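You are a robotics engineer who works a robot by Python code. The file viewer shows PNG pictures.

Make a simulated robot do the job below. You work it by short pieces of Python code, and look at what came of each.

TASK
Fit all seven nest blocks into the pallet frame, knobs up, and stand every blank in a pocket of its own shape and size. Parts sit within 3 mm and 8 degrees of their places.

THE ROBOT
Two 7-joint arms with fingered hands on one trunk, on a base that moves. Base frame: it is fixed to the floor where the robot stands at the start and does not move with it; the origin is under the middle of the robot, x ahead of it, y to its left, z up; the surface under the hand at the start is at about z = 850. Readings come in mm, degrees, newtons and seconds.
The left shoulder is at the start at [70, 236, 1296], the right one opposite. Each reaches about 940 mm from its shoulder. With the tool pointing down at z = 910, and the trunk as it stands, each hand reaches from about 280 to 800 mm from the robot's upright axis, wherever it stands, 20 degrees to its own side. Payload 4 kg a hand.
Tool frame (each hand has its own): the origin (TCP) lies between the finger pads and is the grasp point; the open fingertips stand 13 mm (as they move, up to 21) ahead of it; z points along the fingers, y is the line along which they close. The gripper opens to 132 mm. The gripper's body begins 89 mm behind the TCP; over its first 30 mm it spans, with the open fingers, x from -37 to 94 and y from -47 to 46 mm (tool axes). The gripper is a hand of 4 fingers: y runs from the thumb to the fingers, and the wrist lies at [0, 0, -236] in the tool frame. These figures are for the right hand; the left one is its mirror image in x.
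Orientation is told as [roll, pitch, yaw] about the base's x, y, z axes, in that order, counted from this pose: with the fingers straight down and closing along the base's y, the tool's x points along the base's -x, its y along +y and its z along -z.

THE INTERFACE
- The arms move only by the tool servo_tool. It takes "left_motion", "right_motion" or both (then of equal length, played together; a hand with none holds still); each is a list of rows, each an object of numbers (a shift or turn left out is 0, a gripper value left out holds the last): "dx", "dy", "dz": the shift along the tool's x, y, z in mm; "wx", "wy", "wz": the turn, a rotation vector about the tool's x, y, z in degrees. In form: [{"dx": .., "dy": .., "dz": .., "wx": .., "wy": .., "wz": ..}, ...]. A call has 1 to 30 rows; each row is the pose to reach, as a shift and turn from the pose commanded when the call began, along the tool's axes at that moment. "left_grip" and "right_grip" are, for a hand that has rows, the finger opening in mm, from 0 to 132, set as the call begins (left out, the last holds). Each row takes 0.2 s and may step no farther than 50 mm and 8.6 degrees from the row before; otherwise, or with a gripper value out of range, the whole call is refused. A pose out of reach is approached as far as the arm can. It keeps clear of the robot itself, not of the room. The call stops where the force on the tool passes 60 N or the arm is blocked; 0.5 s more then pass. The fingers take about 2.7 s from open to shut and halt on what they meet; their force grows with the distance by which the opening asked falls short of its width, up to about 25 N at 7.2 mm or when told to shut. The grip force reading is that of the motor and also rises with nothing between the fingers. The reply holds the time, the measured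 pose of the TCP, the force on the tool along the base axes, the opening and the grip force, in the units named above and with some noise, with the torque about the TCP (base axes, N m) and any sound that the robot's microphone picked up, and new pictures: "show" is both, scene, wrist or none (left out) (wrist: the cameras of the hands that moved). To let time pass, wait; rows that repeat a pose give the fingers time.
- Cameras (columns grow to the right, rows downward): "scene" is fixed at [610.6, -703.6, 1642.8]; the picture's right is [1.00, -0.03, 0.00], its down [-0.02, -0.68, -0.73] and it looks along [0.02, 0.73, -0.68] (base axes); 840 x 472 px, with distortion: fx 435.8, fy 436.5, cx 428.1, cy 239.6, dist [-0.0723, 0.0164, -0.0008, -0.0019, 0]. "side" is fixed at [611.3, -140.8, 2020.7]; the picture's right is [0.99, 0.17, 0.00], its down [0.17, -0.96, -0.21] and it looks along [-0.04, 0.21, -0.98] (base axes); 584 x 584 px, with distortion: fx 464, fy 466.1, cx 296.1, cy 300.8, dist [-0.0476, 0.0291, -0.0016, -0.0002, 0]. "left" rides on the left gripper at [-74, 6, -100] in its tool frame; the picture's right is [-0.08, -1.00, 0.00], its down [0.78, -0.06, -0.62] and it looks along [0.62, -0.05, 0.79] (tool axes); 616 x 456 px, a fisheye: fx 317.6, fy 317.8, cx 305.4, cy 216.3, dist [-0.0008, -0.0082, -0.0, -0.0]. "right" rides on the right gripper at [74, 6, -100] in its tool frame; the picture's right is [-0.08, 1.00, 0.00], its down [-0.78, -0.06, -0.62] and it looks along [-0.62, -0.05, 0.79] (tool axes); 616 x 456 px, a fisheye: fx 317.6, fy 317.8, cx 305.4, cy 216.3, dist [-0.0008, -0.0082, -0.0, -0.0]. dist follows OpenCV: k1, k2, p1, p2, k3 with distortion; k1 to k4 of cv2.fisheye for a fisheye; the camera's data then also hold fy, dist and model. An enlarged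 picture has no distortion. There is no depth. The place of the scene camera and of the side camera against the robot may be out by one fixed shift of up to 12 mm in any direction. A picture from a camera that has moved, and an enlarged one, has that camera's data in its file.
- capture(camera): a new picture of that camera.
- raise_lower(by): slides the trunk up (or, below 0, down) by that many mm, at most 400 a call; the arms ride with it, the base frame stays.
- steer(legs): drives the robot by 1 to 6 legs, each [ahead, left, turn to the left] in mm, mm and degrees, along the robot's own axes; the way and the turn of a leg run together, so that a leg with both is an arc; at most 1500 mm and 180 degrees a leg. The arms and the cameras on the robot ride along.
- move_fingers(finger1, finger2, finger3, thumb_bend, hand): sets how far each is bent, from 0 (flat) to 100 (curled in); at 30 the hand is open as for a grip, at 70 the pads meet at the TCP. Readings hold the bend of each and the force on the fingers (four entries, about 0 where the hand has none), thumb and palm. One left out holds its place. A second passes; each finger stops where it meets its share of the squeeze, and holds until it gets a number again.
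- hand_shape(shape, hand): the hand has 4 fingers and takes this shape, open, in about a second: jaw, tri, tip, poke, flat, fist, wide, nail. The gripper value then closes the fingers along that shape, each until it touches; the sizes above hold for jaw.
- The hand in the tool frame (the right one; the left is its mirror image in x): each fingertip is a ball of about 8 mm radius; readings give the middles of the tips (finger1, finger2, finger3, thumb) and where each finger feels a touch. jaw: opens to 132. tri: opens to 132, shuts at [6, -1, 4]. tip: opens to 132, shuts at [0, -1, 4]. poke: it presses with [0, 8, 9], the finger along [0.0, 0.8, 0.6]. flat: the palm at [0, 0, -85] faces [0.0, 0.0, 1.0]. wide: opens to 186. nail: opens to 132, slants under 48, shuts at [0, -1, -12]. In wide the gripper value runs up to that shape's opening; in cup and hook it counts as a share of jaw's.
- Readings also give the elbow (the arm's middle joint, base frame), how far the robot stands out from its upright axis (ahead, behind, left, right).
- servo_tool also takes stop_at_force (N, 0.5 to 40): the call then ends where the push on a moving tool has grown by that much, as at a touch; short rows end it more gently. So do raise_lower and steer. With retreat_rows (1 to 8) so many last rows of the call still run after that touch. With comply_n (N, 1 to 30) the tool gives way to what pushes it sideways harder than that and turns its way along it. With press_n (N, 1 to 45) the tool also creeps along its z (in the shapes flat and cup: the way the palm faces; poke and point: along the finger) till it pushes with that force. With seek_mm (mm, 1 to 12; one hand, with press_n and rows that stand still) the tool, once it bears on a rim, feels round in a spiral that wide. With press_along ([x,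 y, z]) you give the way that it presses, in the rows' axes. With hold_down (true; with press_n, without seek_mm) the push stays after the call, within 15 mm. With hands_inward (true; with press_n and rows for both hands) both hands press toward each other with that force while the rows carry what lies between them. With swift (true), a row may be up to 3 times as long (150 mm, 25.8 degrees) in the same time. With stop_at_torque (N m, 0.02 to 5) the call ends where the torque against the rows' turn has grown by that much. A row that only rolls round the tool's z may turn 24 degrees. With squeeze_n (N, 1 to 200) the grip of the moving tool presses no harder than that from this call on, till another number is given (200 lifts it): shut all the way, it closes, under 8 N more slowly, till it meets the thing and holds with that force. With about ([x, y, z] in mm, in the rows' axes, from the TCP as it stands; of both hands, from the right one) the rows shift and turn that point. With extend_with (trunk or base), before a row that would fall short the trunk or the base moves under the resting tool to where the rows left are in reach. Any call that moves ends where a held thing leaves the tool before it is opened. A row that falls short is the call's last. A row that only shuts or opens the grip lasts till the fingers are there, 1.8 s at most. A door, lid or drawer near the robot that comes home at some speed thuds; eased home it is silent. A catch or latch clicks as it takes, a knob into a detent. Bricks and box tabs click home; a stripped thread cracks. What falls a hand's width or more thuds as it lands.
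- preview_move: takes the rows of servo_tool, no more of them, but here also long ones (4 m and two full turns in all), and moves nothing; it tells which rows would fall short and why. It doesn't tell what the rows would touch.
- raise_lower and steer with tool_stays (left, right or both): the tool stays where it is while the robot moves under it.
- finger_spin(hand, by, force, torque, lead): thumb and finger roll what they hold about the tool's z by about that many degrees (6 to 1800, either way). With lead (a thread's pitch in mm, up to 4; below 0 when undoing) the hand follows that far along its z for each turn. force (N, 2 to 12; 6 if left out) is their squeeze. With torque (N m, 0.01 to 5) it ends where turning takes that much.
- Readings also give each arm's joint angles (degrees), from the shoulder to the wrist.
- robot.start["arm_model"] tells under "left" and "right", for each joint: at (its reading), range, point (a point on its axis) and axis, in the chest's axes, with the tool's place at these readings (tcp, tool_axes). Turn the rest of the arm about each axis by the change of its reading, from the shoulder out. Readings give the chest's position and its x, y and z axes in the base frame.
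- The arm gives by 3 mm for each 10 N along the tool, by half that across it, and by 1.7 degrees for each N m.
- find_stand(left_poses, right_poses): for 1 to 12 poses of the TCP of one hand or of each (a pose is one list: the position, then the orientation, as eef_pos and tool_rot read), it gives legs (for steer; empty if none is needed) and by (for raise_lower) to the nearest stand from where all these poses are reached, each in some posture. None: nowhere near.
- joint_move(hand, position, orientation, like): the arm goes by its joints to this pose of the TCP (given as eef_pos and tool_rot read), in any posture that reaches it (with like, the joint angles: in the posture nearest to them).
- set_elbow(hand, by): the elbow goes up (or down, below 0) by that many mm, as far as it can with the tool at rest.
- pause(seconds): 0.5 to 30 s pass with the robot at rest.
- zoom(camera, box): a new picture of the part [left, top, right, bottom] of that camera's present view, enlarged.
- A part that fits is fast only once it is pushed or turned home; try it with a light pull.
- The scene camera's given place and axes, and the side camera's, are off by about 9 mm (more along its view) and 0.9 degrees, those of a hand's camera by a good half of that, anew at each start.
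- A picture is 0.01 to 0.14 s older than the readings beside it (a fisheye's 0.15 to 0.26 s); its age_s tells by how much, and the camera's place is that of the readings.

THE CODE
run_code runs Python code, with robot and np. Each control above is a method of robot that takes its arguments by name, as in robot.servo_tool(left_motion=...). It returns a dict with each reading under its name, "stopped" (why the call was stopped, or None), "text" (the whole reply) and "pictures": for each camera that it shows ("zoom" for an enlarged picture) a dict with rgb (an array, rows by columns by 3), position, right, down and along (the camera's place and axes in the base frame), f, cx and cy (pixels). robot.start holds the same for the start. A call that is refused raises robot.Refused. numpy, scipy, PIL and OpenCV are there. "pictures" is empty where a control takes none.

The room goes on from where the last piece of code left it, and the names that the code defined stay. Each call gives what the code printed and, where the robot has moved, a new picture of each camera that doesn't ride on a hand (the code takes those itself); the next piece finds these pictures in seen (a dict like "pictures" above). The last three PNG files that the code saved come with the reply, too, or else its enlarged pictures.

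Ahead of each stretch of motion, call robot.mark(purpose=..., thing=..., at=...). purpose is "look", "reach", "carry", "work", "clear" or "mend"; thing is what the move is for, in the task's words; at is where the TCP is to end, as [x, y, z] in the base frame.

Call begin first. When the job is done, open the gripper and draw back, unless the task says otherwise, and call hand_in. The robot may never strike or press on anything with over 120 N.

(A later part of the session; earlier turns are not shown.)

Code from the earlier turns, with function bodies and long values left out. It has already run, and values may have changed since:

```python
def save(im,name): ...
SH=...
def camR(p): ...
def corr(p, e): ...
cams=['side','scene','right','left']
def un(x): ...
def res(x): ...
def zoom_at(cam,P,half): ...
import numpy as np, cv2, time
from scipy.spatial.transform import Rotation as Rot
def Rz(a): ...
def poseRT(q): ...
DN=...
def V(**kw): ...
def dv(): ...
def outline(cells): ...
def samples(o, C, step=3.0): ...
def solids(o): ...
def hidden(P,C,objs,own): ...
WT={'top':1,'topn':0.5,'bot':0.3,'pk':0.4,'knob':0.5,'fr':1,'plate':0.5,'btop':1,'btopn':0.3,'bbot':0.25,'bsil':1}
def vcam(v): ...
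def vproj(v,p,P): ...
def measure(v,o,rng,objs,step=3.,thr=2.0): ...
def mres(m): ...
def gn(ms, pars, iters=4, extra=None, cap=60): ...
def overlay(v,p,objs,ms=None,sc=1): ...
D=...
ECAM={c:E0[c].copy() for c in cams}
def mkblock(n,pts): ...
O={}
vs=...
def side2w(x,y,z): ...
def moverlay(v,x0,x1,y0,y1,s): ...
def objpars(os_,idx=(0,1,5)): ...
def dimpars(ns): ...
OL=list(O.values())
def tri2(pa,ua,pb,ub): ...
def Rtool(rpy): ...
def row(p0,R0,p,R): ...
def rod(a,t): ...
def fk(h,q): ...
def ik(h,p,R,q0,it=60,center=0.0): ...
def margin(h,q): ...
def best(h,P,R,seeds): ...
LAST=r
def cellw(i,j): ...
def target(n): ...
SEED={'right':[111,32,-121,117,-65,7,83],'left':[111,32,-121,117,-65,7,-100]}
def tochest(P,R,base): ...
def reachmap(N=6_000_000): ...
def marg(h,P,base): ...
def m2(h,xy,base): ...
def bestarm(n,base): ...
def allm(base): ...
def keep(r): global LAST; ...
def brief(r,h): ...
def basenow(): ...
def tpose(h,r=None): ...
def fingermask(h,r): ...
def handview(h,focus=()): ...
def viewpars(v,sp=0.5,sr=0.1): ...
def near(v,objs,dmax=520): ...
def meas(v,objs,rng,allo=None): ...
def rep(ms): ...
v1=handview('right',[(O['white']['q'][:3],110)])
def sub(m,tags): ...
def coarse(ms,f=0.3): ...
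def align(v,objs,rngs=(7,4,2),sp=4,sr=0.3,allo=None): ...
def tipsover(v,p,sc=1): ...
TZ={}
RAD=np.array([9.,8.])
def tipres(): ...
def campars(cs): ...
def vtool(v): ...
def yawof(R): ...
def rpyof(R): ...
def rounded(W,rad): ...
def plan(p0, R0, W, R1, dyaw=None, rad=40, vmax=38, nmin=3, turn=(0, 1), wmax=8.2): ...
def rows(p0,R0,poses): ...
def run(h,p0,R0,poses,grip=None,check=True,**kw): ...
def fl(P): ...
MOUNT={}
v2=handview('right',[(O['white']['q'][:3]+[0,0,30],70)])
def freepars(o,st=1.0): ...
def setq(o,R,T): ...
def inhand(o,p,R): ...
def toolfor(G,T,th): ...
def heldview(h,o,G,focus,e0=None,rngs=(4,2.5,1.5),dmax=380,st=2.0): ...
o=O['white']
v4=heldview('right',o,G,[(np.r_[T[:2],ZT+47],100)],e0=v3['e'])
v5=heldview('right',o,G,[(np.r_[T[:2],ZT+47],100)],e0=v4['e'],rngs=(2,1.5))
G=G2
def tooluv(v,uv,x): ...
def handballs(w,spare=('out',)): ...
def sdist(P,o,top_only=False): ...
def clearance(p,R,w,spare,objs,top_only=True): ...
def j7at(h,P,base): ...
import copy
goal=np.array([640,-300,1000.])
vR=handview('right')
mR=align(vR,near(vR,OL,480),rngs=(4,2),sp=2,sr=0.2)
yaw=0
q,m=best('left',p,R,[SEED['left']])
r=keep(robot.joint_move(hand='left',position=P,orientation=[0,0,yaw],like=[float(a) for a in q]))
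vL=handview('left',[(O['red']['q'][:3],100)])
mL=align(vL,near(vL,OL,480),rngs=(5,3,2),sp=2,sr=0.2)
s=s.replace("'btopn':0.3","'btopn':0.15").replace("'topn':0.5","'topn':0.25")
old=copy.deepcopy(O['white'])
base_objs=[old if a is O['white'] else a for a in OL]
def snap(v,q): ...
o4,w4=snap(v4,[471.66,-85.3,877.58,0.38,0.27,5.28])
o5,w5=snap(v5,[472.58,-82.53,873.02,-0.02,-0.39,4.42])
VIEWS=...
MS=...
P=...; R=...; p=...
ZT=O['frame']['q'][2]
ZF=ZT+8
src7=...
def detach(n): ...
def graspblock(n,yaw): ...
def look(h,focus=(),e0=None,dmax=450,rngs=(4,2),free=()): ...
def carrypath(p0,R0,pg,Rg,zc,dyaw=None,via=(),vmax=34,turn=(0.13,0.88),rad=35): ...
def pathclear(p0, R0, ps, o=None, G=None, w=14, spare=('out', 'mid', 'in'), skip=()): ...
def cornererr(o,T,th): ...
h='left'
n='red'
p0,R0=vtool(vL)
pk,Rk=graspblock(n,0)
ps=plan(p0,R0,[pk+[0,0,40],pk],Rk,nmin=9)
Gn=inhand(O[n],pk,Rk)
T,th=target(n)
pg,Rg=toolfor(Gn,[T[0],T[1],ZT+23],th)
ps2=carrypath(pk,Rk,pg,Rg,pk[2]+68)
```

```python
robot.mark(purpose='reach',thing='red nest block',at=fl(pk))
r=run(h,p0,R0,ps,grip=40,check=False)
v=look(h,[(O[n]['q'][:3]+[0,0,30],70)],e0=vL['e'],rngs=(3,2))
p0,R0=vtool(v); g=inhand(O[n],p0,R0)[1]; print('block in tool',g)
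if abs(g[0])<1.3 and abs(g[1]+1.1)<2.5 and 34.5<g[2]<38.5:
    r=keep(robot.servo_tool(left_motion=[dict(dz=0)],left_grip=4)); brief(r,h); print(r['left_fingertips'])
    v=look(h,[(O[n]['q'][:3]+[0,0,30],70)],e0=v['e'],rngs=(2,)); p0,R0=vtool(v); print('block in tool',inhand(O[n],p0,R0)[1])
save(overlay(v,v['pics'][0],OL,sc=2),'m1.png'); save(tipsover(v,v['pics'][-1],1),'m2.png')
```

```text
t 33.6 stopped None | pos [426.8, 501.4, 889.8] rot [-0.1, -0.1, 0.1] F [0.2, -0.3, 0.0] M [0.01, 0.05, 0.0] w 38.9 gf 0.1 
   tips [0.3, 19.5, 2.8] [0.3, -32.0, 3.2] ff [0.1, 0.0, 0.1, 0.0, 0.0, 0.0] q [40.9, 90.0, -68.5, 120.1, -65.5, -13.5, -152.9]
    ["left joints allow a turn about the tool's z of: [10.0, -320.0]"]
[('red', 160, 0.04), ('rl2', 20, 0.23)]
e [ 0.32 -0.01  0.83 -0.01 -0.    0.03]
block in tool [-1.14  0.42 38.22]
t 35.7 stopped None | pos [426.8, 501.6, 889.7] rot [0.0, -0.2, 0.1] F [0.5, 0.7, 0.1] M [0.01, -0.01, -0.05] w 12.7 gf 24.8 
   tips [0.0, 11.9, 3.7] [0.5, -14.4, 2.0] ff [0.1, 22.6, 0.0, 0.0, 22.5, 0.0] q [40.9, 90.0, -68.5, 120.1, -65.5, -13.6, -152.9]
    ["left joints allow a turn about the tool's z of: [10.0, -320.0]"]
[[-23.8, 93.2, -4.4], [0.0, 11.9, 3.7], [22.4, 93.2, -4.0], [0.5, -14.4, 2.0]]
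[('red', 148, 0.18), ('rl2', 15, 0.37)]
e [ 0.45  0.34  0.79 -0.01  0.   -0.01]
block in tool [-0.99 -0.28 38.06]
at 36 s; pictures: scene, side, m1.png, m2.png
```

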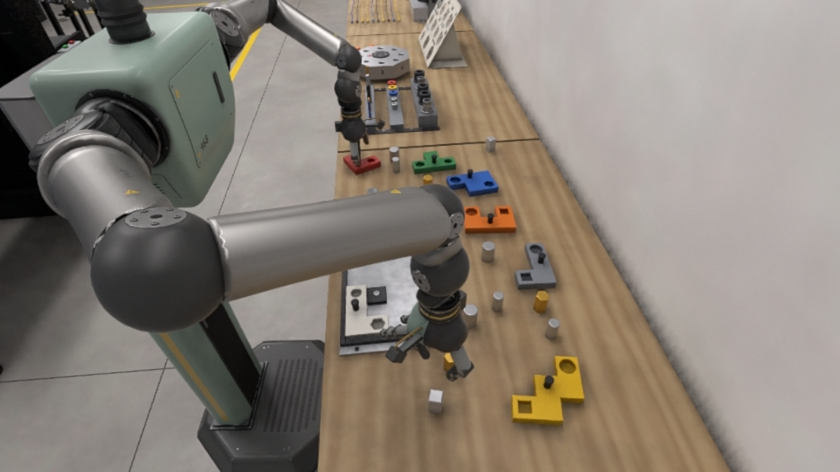

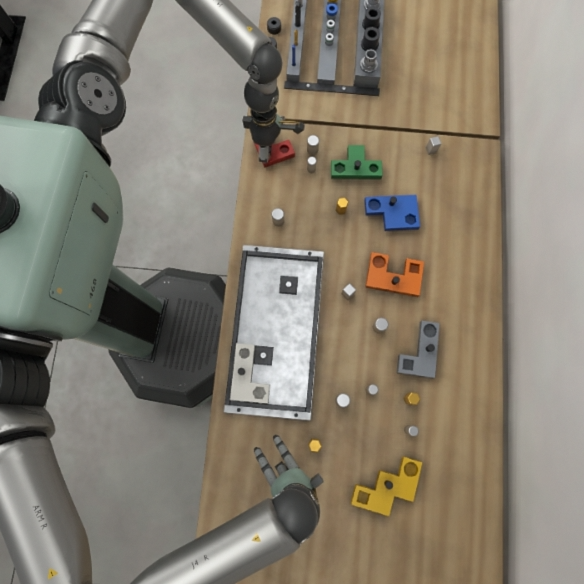

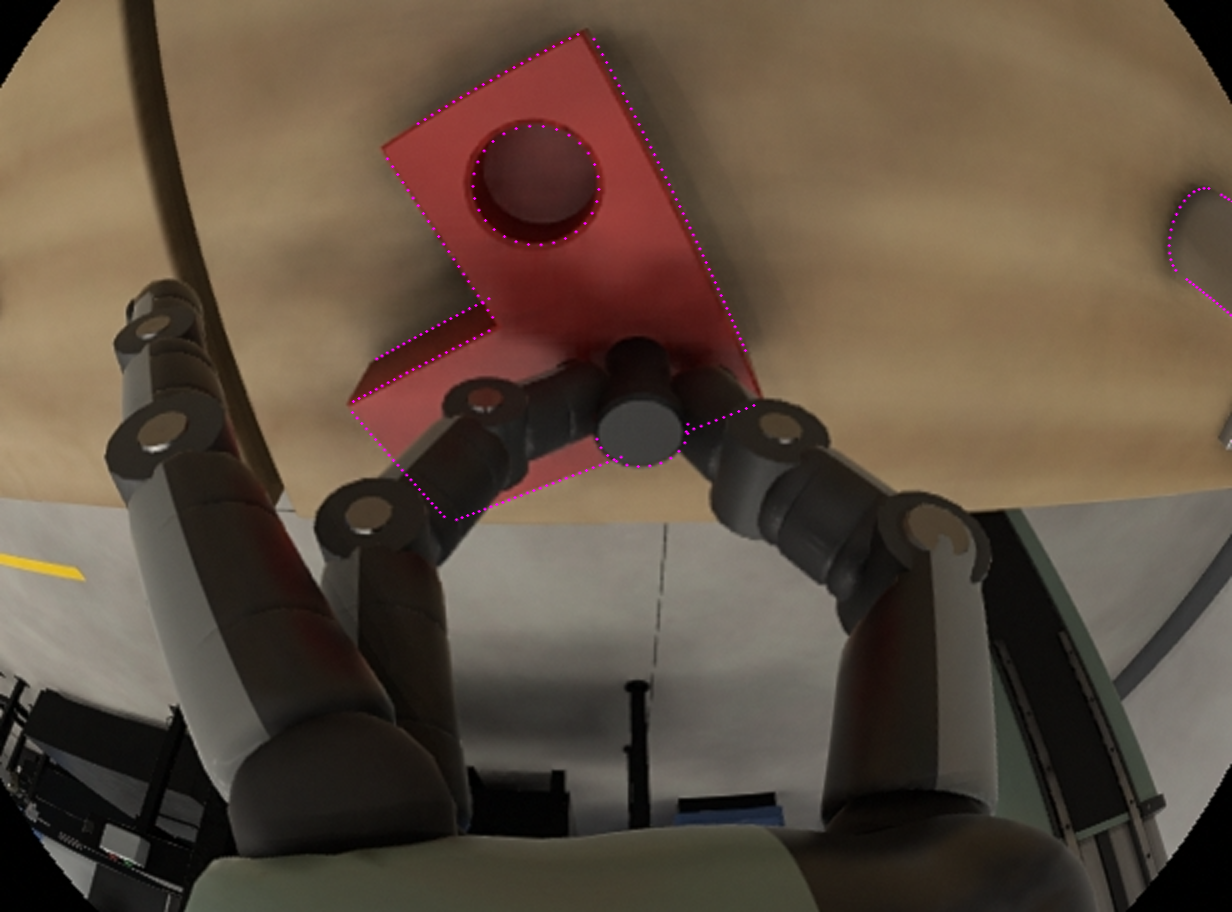

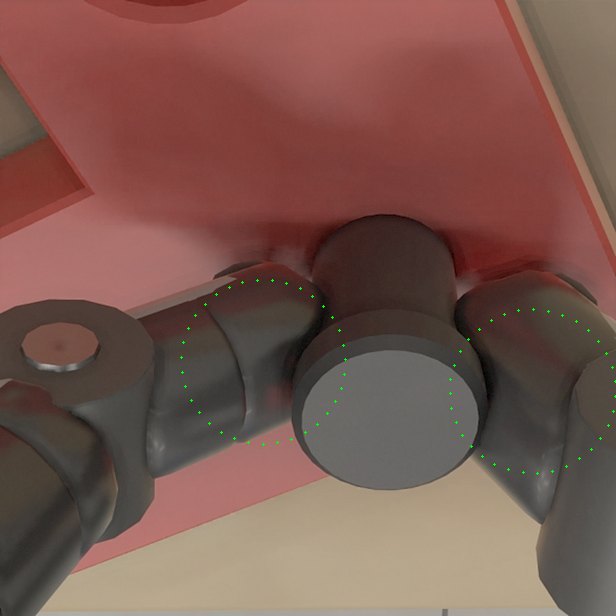

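```python
def carryblock(h,n,v,dyaw=None,rim=18.2,zc=68,via=(),hov=5):
    global o,G,T,th
    p0,R0=vtool(v); o=detach(n); G=inhand(o,p0,R0); T,th=target(n); T[2]=ZF
    pg,Rg=toolfor(G,[T[0],T[1],ZT+rim+hov],th)
    ps=carrypath(p0,R0,pg,Rg,p0[2]+zc,dyaw=dyaw,via=via); c=pathclear(p0,R0,ps,o,G); print(len(ps),c)
    assert c['held'][0]>3 and c['hand'][0]>2
    robot.mark(purpose='carry',thing=n+' nest block',at=fl(pg-[0,0,ZT+rim+hov-ZF]))
    run(h,p0,R0,ps)
    return seeheld(h,v['e'],(4,2.5,1.5))
def seeheld(h,e0,rngs=(2,1.5)):
    global G
    v=heldview(h,o,G,[(np.r_[T[:2],o['q'][2]+20] if False else tpose(h)[0]+[0,0,-16],100)],e0=e0,rngs=rngs)
    p0,R0=vtool(v); G2=inhand(o,p0,R0); print('block',o['q'],'height',round(o['q'][2]-ZT,1),'| slip',G2[1]-G[1],np.degrees(Rot.from_matrix(G2[0]@G[0].T).as_rotvec())); G=G2
    ce=cornererr(o,T,th); print('off (frame axes): knob',((o['q'][:3]-T)@Rz(O['frame']['q'][5]))[:2],'turn',round((o['q'][5]-th+180)%360-180,2),'corners x',ce[:,0].min().round(2),ce[:,0].max().round(2),'y',ce[:,1].min().round(2),ce[:,1].max().round(2),'z',(ce[:,2].min()+8).round(1),(ce[:,2].max()+8).round(1))
    v['objs']=[copy.deepcopy(a) if a is o else a for a in OL]
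    return v
v=carryblock('left','red',v); print(LAST['left_fingertips'])
save(overlay(v,v['pics'][0],OL,sc=2),'m1.png'); save(overlay(v,v['pics'][-1],OL,sc=2),'m2.png')
```

```text
29 {'held': (5.1, 'frame', 29), 'hand': (46.9, 'rl2', 16)}
t 42.5 stopped None | pos [587.2, 199.8, 911.3] rot [-0.2, -0.3, 153.7] F [0.2, 0.3, -1.9] M [0.03, -0.02, 0.0] w 11.6 gf 25.2 
   tips [0.0, 11.9, 4.3] [-0.1, -14.1, 2.8] ff [0.0, 22.1, 0.1, 0.0, 22.0, 0.1] q [90.7, 31.8, -112.3, 104.4, -68.8, -4.7, 45.2]
    ["left joints allow a turn about the tool's z of: [230.0, -130.0]"]
[('orange', 32, 0.04), ('blue', 316, 0.16), ('frame', 79, 0.04), ('hex1', 56, 0.09), ('sq2', 89, 0.12), ('rl3', 38, 0.44), ('red', 110, 0.17)]
e [ 0.49  2.5   0.86  0.06 -0.05  0.09] sd [0.18 0.2  0.22 0.06 0.06 0.03 0.41 0.42 0.91 0.57 0.97 0.41]
block [589.07 201.02 870.24   2.56   0.43 184.08] height 18.9 | slip [ 1.84 -1.92  3.09] [ 1.92 -1.28  0.52]
off (frame axes): knob [ 2.28 -1.56] turn -0.53 corners x 1.63 2.49 y -1.79 -0.9 z 15.7 20.2
[[-23.0, 77.9, 4.3], [0.0, 11.9, 4.3], [22.4, 77.6, 4.2], [-0.1, -14.1, 2.8]]
at 43 s; pictures: scene, side, m1.png, m2.png
```

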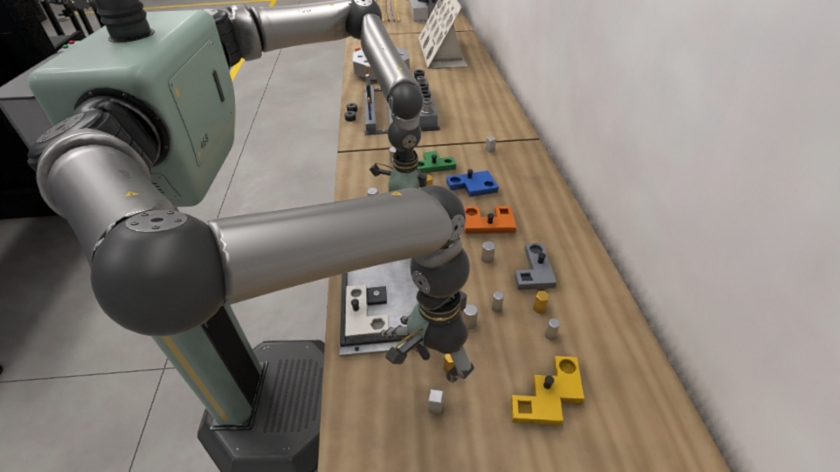

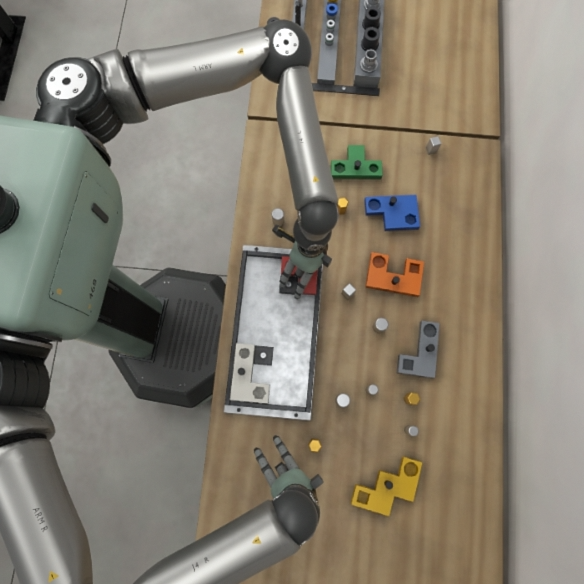

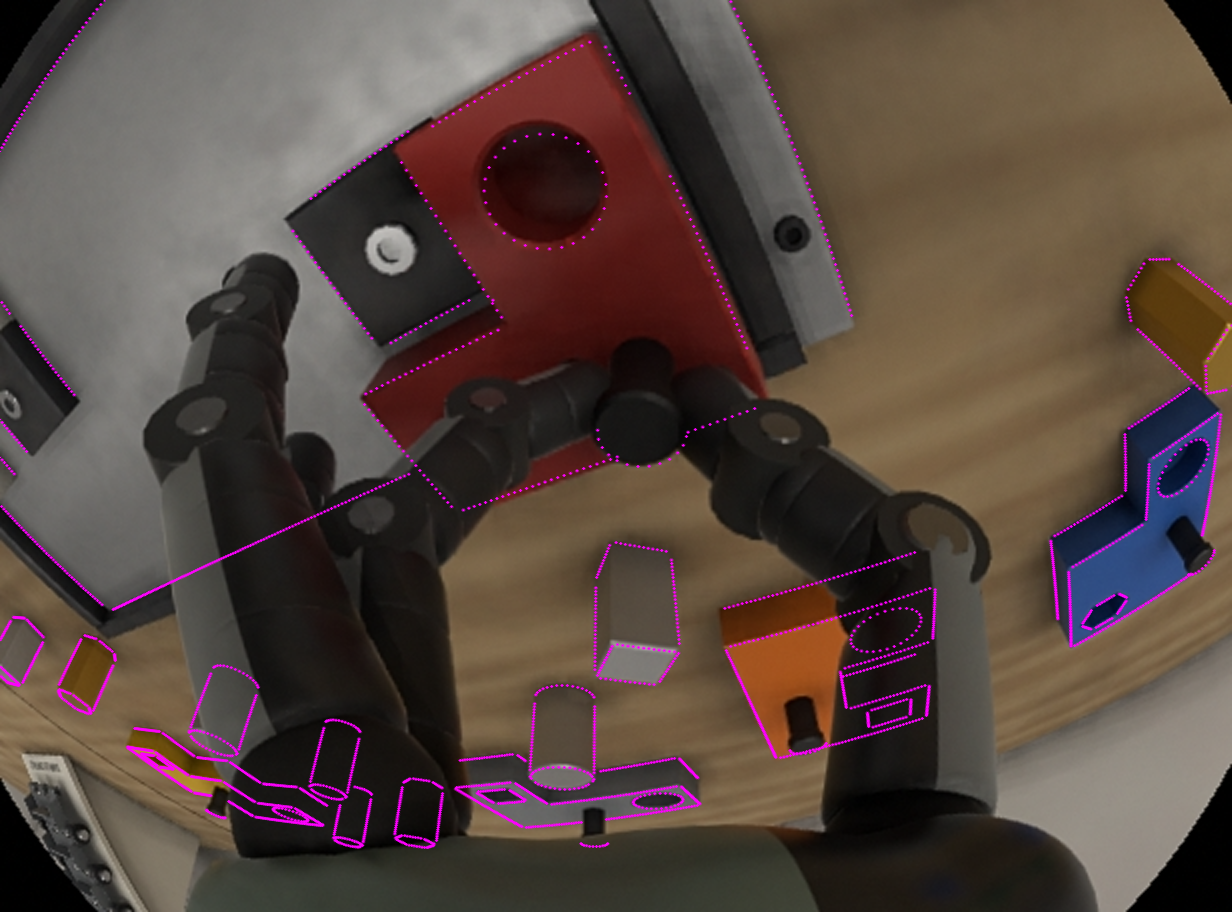

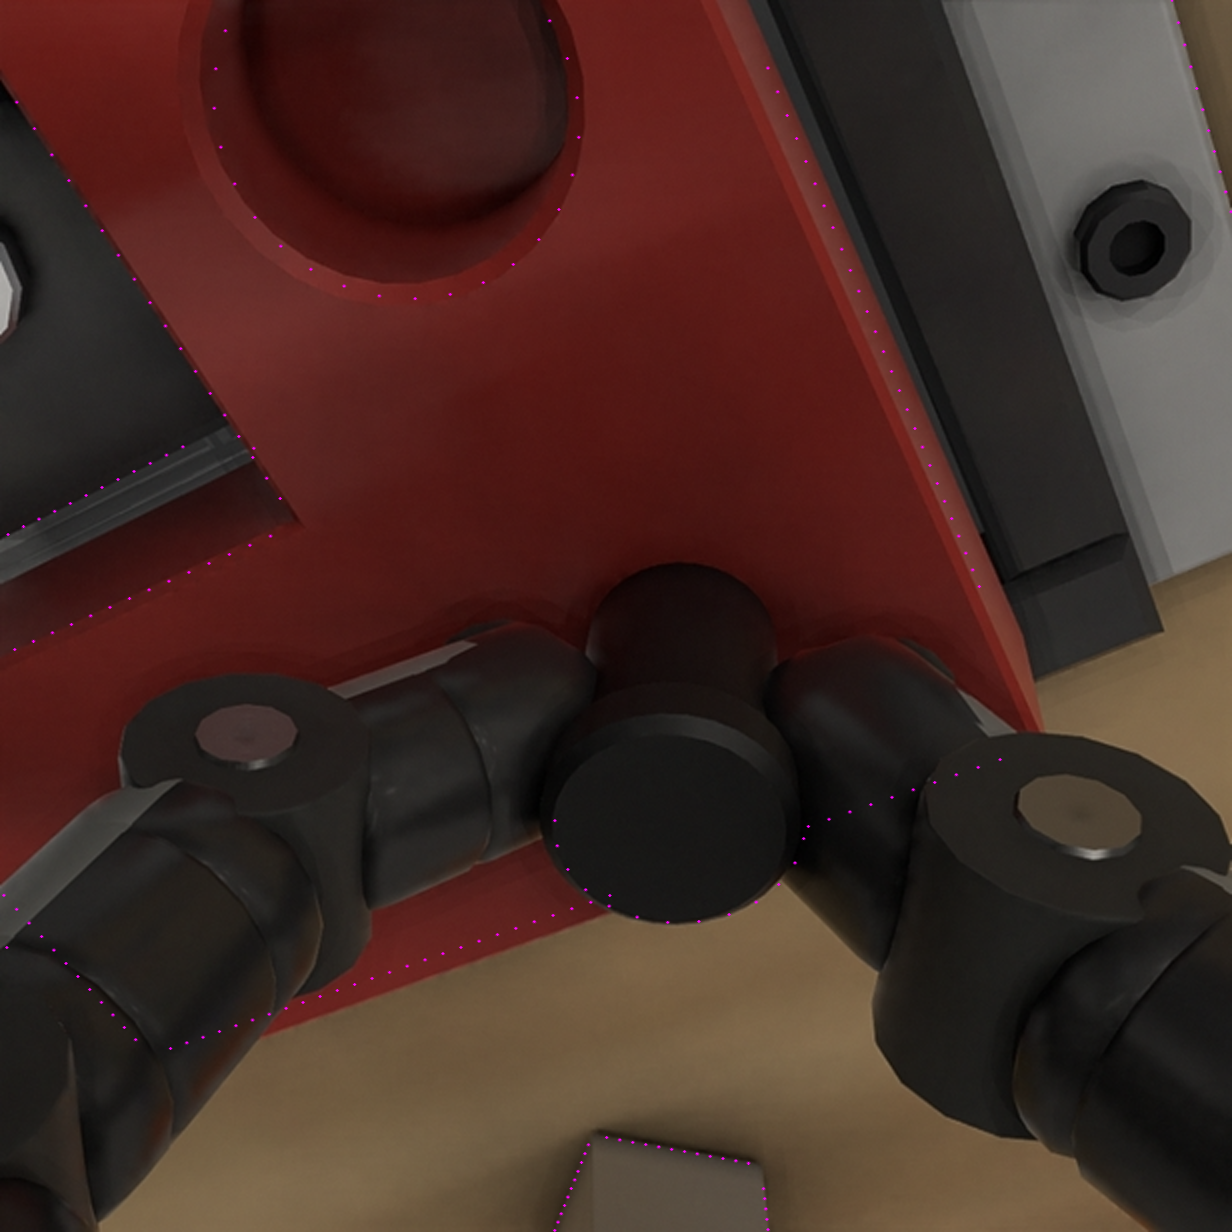

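```python
src8=r'''
def fingermask(h,r):
    p,R=tpose(h,r); tp=np.array(r[h+'_fingertips'],float); caps=[]
    def I(y,ys,vals): return np.array([np.interp(y,ys,[a[k] for a in vals]) for k in(0,1)])
    for i,t in enumerate(tp):
        if i<3:
            ys=[11,30,77,90,102]; dip=I(t[1],ys,[(29,-9),(41,-11),(72,-17),(80,-22),(87,-29)]); pip=I(t[1],ys,[(42,-40),(51,-44),(59,-49),(62,-52),(64,-54)]); root=(36,-92); rr=(9,11,12.5,14)
        else:
            ys=[15,31.5,76]; dip=I(-t[1],ys,[(-25,-14),(-41,-15),(-71,-14)]); pip=I(-t[1],ys,[(-47,-40),(-57,-45),(-57,-45)]); root=(-42,-92); rr=(10.3,12,13.5,15)
        ch=[t,np.r_[t[0],dip],np.r_[t[0],pip],np.r_[t[0],root]]
        for k in range(3):
            for u in np.linspace(0,1,9): caps.append((p+R@(ch[k]+(ch[k+1]-ch[k])*u),rr[k]+(rr[k+1]-rr[k])*u+1.8))
        caps.append((p+R@ch[1],15.5)); caps.append((p+R@ch[2],16.5))
    cen=np.array([c for c,_ in caps]); rad=np.array([c for _,c in caps]); Rc=R@MOUNT[h][0]
    def mask(P,C):
        d=P-C; L=np.linalg.norm(d,axis=1); d=d/L[:,None]; t=np.clip(d@(cen-C).T,0,L[:,None]+3)
        dc=d@Rc; th=np.arccos(np.clip(dc[:,2],-1,1)); vv=216.3+317.8*th*dc[:,1]/np.maximum(np.hypot(dc[:,0],dc[:,1]),1e-9)
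        return (np.linalg.norm(C+d[:,None]*t[...,None]-cen,axis=2)<rad).any(1)|(vv>402)|(th>1.03)
    return mask
def freepars(o,st=1.0,sp=1.2,sy=2.5): return [([o['q']],i,o['q'][i],(sp,sp,sp,st,st,sy)[i],lambda m,o=o:m['o'] is o) for i in range(6)]
def fitheld(v,o,G,rngs=(3,2,1.3),dmax=380,st=1.2):
    others=[a for a in near(v,OL,dmax) if a is not o]
    p,R=vtool(v); setq(o,R@G[0],p+R@G[1])
    for rng in (4,2.5): gn(coarse(meas(v,others,rng),1/rng),viewpars(v,2,0.1),4)
    p,R=vtool(v); setq(o,R@G[0],p+R@G[1]); fp=freepars(o,st)
    if o['kind'] in('rs','rl'): fp=fp[:5]
    for rng in rngs:
        m=[sub(a,['top','bot','knob','btop','bsil','bbot']) for a in meas(v,[o],rng)]
        for a in m: a['w']=a['w']/rng
        gn(m,fp,4)
    for rng in(1.0,0.7):
        m=meas(v,others+[o],rng); sd=gn(m,viewpars(v,2,0.1)+fp,3)
    rep(m); print('e',v['e'],'sd',sd); v['ms']=m
def heldview(h,o,G,focus,e0=None,rngs=(3,2,1.3),dmax=380,st=1.2):
    v=handview(h,focus)
    if e0 is not None: v['e'][:]=e0
    fitheld(v,o,G,rngs,dmax,st); return v
def tellheld(v):
    global G
    p0,R0=vtool(v); G2=inhand(o,p0,R0); print('block',o['q'],'height',round(o['q'][2]-ZT,1),'| slip',G2[1]-G[1],np.degrees(Rot.from_matrix(G2[0]@G[0].T).as_rotvec())); G=G2
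    ce=cornererr(o,T,th); print('off (frame axes): knob',((o['q'][:3]-T)@Rz(O['frame']['q'][5]))[:2],'turn',round((o['q'][5]-th+180)%360-180,2),'corners x',ce[:,0].min().round(2),ce[:,0].max().round(2),'y',ce[:,1].min().round(2),ce[:,1].max().round(2),'z',(ce[:,2].min()+8).round(1),(ce[:,2].max()+8).round(1))
    v['objs']=[copy.deepcopy(a) if a is o else a for a in OL]
def seeheld(h,e0,rngs=(2,1.3)):
    v=heldview(h,o,G,[(tpose(h)[0]+[0,0,-16],100)],e0=e0,rngs=rngs); tellheld(v); return v
def showm(v,p=None,sc=2):
    p=p or v['pics'][0]; im=overlay(v,p,OL,sc=sc)
    for m in v['ms']:
        for u in (vproj(v,p,m['M'])+0.5)*sc-0.5:
            if abs(u).max()<5000: cv2.circle(im,(int(u[0]*16),int(u[1]*16)),10,(0,255,0),-1,cv2.LINE_AA,4)
    return im
'''
exec(src8); open('lib8.py','w').write(src8)
WT['bot']=0.5
G=(Rot.from_rotvec(-np.radians([1.92,-1.28,0.52])).as_matrix()@G[0],G[1]-[1.84,-1.92,3.09])
v['mask']=fingermask('left',v['r']); fitheld(v,o,G); tellheld(v)
save(showm(v),'m1.png'); save(showm(v,v['pics'][-1]),'m2.png')
```

```text
[('orange', 105, 0.05), ('blue', 302, 0.17), ('frame', 73, 0.04), ('hex1', 54, 0.07), ('sq2', 82, 0.1), ('rl3', 55, 0.34), ('red', 138, 0.09)]
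e [ 0.55  2.49  0.89  0.06 -0.03  0.09] sd [0.15 0.18 0.19 0.05 0.05 0.03 0.28 0.22 0.42 0.81 0.67 0.26]
block [587.53 202.24 873.02   0.26  -0.58 185.41] height 21.7 | slip [-0.1  -2.34  0.33] [ 0.3   0.67 -0.82]
off (frame axes): knob [ 0.84 -0.22] turn 0.81 corners x 0.52 1.82 y -1.2 0.11 z 20.9 22.0
at 43 s; pictures: m1.png, m2.png
```

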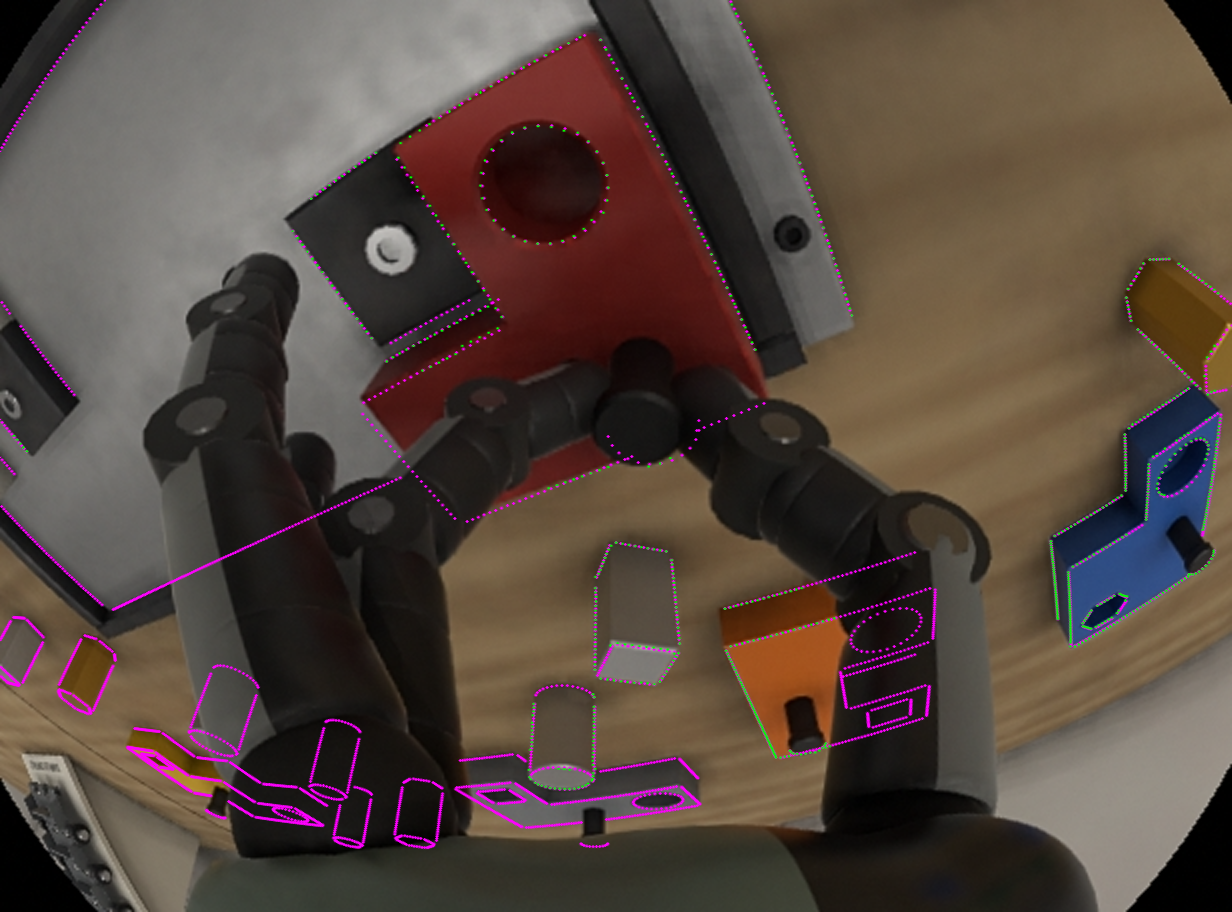

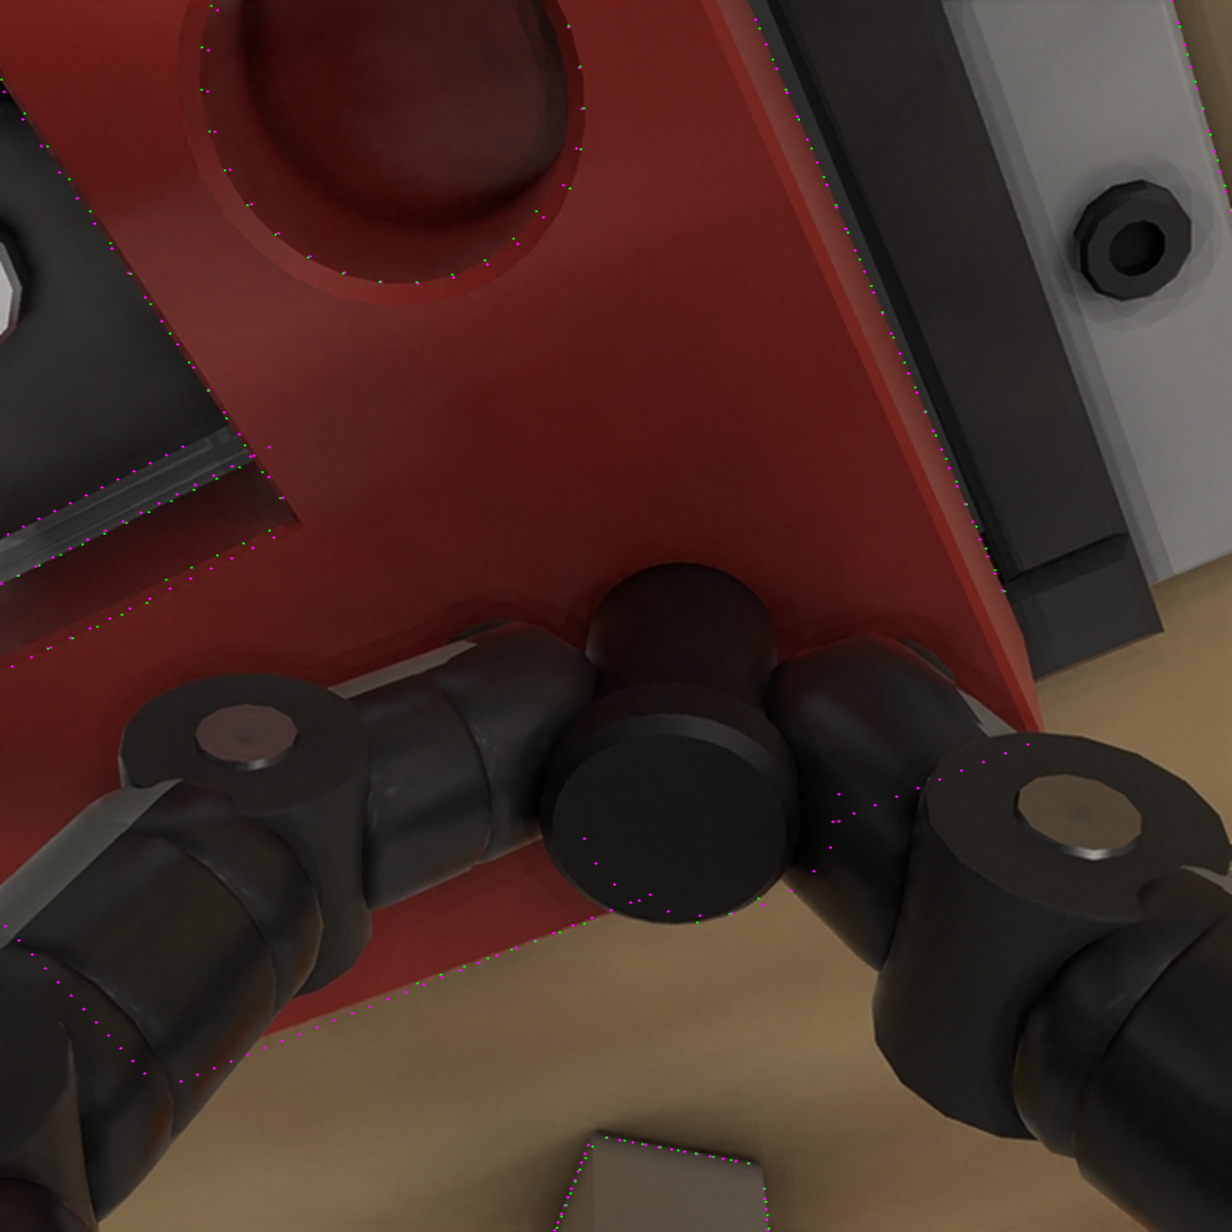

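```python
s=open('lib1.py').read()
s=s.replace("'chw','chb','chk','one']","'chw','chb','chk','rst','one']")
s=s.replace("            if (C-A@d)@n<0: out.append((A,np.array([-n[1],n[0],0]),n,'knob'))","""            if (C-A@d)@n<0: out.append((A,np.array([-n[1],n[0],0]),n,'knob'))
        for a in np.radians(np.arange(0,360,8)):
            n=np.array([np.cos(a),np.sin(a),0]); A=V(rst=n,hb=[0,0,1]); v=C-A@d
            if v@n/np.linalg.norm(v)>0.12 and np.linalg.norm(v)<260: out.append((A,np.array([-n[1],n[0],0]),n,'knob'))""")
s=s.replace("poly(D['rk'],10,D['hb'],D['hk'])","poly(D['rst'],10,D['hb'],D['hk']); poly(D['rk'],10,D['hk']-5,D['hk'])").replace("'bot':0.3","'bot':0.5")
open('lib1.py','w').write(s); exec(s); D['rst']=7.
mm_=[a for a in meas(v2,[old],1.5,base_objs)+meas(v1,[old],1.5,base_objs)]
gn(mm_,dimpars(['rst']),3); print(D['rst'])
src9=r'''
def score(m): return float(sum((a['w']*np.exp(-0.5*(mres(a)/0.2)**2)).sum() for a in m))
def fitheld(v,o,G,rngs=(3,2,1.3),dmax=380,st=4,multi=True):
    others=[a for a in near(v,OL,dmax) if a is not o]
    p,R=vtool(v); setq(o,R@G[0],p+R@G[1])
    for rng in (4,2.5): gn(coarse(meas(v,others,rng),1/rng),viewpars(v,2,0.1),4)
    p,R=vtool(v); res=[]; c=np.array([0,-1,3.])
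    for tw in ([(0,0),(-3,0),(3,0),(0,3),(0,-3)] if multi else [(0,0)]):
        Q=Rot.from_rotvec(np.radians([tw[0],tw[1],0])).as_matrix(); setq(o,R@Q@G[0],p+R@(c+Q@(G[1]-c))); fp=freepars(o,st,2.5)
        if o['kind'] in('rs','rl'): fp=fp[:5]
        for rng in rngs:
            m=[sub(a,['top','bot','knob','btop','bsil','bbot']) for a in meas(v,[o],rng)]
            for a in m: a['w']=a['w']/rng
            gn(m,fp,4,cap=400)
        for rng in(1.0,0.7): m=meas(v,[o],rng); gn(m,fp,3,cap=400)
        res.append((score(m),o['q'].copy(),fp))
    print('scores',[round(a[0]) for a in res]); _,q,fp=max(res,key=lambda a:a[0]); o['q'][:]=q
    for rng in(1.0,0.7):
        m=meas(v,others+[o],rng); sd=gn(m,viewpars(v,2,0.1)+fp,3,cap=200)
    rep(m); print('e',v['e'],'sd',sd); v['ms']=m
def heldview(h,o,G,focus,e0=None,rngs=(3,2,1.3),dmax=380,st=4):
    v=handview(h,focus)
    if e0 is not None: v['e'][:]=e0
    fitheld(v,o,G,rngs,dmax,st); return v
'''
exec(src9); open('lib9.py','w').write(src9)
G=(Rot.from_rotvec(-np.radians([0.3,0.67,-0.82])).as_matrix()@G[0],G[1]-[-0.1,-2.34,0.33])
fitheld(v,o,G); tellheld(v)
save(showm(v),'m1.png'); save(showm(v,v['pics'][-1]),'m2.png')
```

```text
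7.11857804747342
scores [560, 509, 560, 560, 562]
[('orange', 105, 0.06), ('blue', 309, 0.14), ('frame', 73, 0.04), ('hex1', 54, 0.07), ('sq2', 82, 0.1), ('rl3', 56, 0.34), ('red', 169, 0.04)]
e [ 0.56  2.43  0.94  0.09 -0.02  0.09] sd [0.14 0.15 0.17 0.04 0.04 0.02 0.14 0.14 0.25 0.32 0.33 0.13]
block [588.41 202.52 873.65   4.04  -3.   185.66] height 22.3 | slip [ 0.57 -2.99 -0.27] [ 4.74  1.23 -1.09]
off (frame axes): knob [ 1.74 -0.02] turn 1.06 corners x 1.23 3.19 y -1.2 0.52 z 16.5 25.1
at 43 s; pictures: m1.png, m2.png
```

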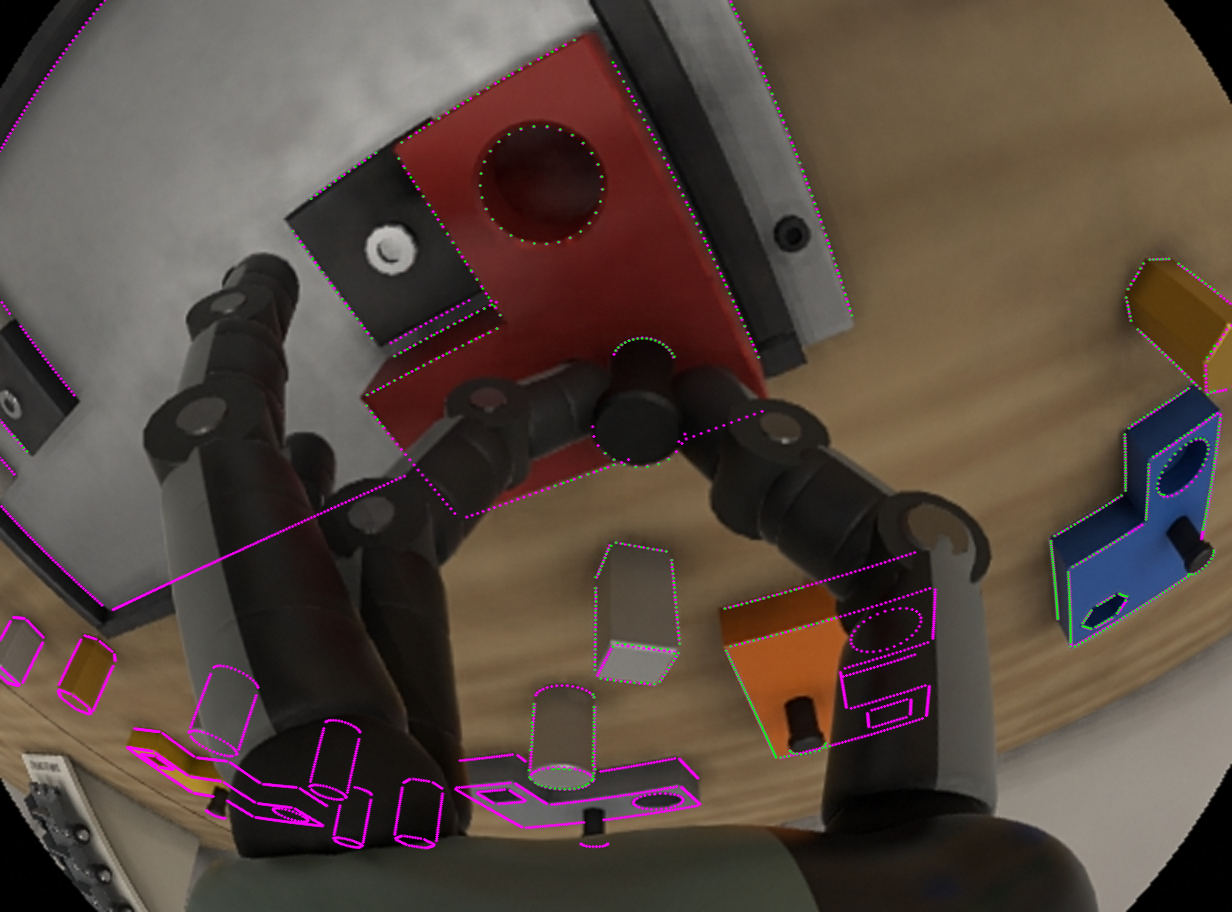

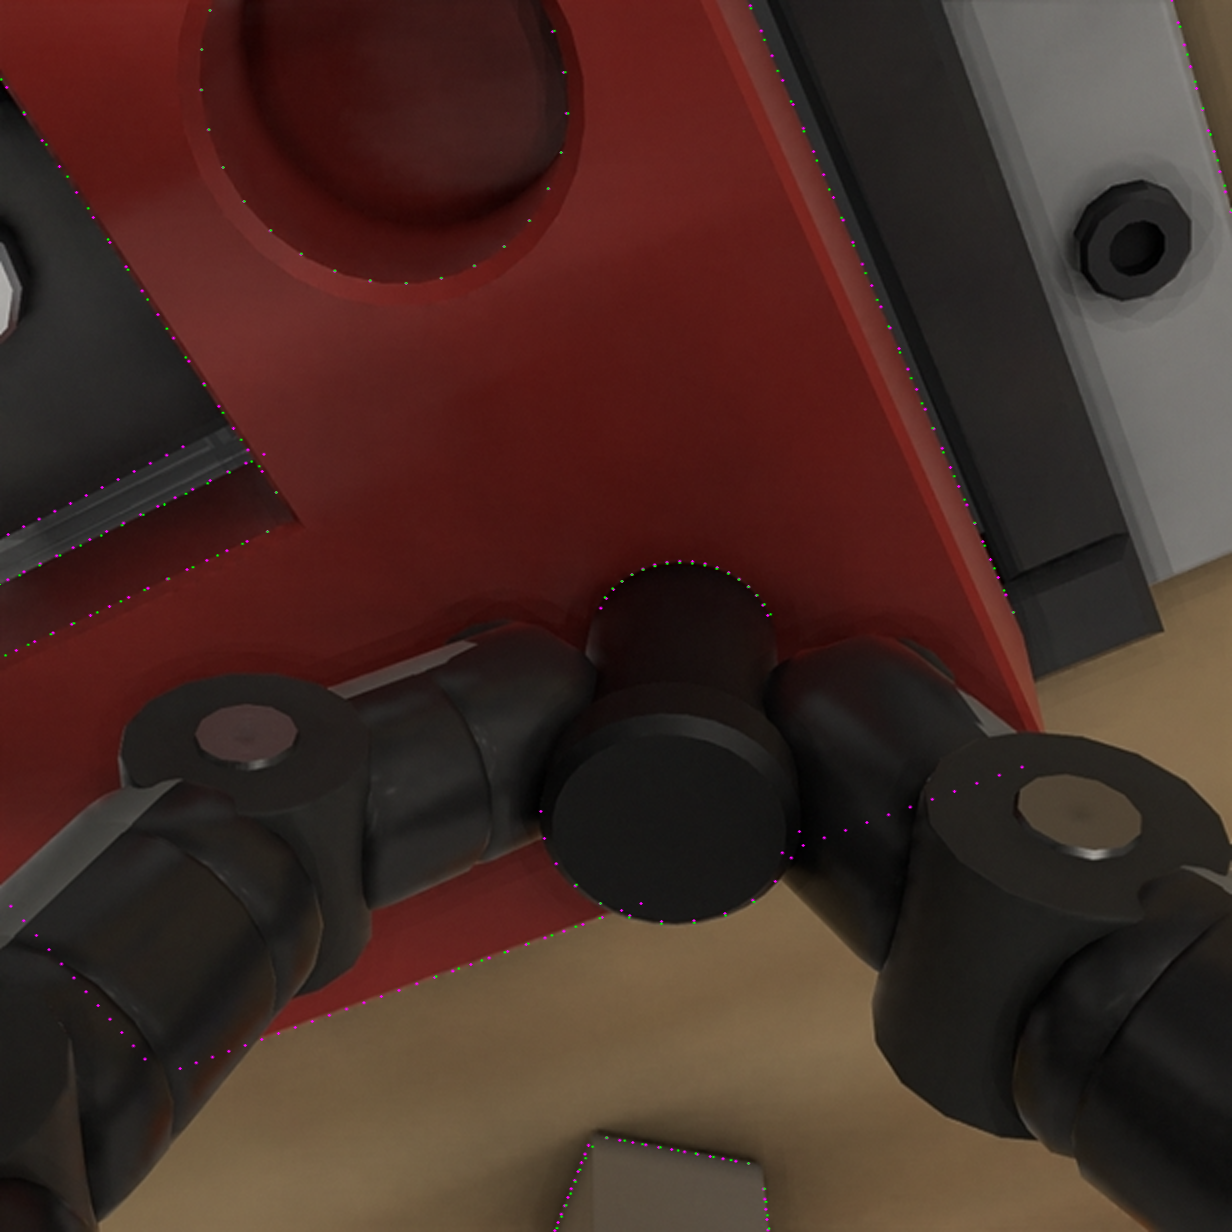

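```python
def lineup(h,v,height,n=4,off=(0,0)):
    p0,R0=vtool(v); Ro,To=poseRT(o['q']); Tt=np.r_[T[:2]+(Rz(O['frame']['q'][5])@np.r_[off,0])[:2],ZT+height]; w=Rot.from_matrix(Rz(th)@Ro.T).as_rotvec(); ps=[]
    for i in range(1,n+1):
        u=min(1,i/(n-1.)); u=u*u*(3-2*u) ; uz=(i/n)**1.5 if Tt[2]<To[2] else u
        Rb=Rot.from_rotvec(w*u).as_matrix()@Ro; Tb=np.r_[To[:2]+(Tt-To)[:2]*u,To[2]+(Tt[2]-To[2])*uz]; R=Rb@G[0].T; ps.append((Tb-R@G[1],R))
    run(h,p0,R0,ps,check=False); return seeheld(h,v['e'])
def lower(h,v,f=6,off=(0,0),gain=0.7,over=2.5):
    p0,R0=vtool(v); Tt=T+Rz(O['frame']['q'][5])@np.r_[off,0]; d=(Tt-o['q'][:3]); dth=(th-o['q'][5]+180)%360-180
    Rg=Rz(dth*gain)@R0; xy=p0[:2]+d[:2]*gain; zs=np.linspace(p0[2],p0[2]+d[2]-over,max(4,int(-d[2]/3.5))+1)[1:]
    ps=[(np.r_[xy,p0[2]-0.8],Rg)]+[(np.r_[xy,z],Rg) for z in zs]
    run(h,p0,R0,ps,check=False,stop_at_force=f); return seeheld(h,v['e'])
v=lineup('left',v,21)
save(showm(v),'m1.png')
```

```text
t 43.6 stopped None | pos [587.5, 203.4, 909.5] rot [4.6, -1.2, 152.3] F [-0.1, -0.4, -2.6] M [0.03, -0.01, 0.02] w 11.6 gf 24.6 
   tips [0.0, 11.9, 4.3] [-0.1, -14.1, 2.8] ff [0.1, 22.1, 0.0, 0.1, 22.1, 0.1] q [90.0, 34.6, -111.6, 102.8, -66.7, -0.6, 39.6]
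    ["left joints allow a turn about the tool's z of: [220.0, -130.0]"]
scores [577, 577, 577, 577, 577]
[('white', 25, 0.14), ('orange', 98, 0.04), ('blue', 244, 0.14), ('frame', 158, 0.11), ('hex1', 38, 0.14), ('sq2', 87, 0.12), ('rl3', 56, 0.33), ('red', 174, 0.03)]
e [1.38 4.05 0.5  0.09 0.   0.07] sd [0.14 0.13 0.15 0.03 0.04 0.02 0.13 0.14 0.23 0.31 0.33 0.13]
block [586.86 204.82 872.57   0.26  -0.3  184.43] height 21.2 | slip [-0.02 -0.09  0.  ] [ 0.15 -0.05 -0.01]
off (frame axes): knob [0.38 2.4 ] turn -0.18 corners x 0.16 0.45 y 2.33 2.62 z 20.7 21.4
at 44 s; pictures: scene, side, m1.png
```

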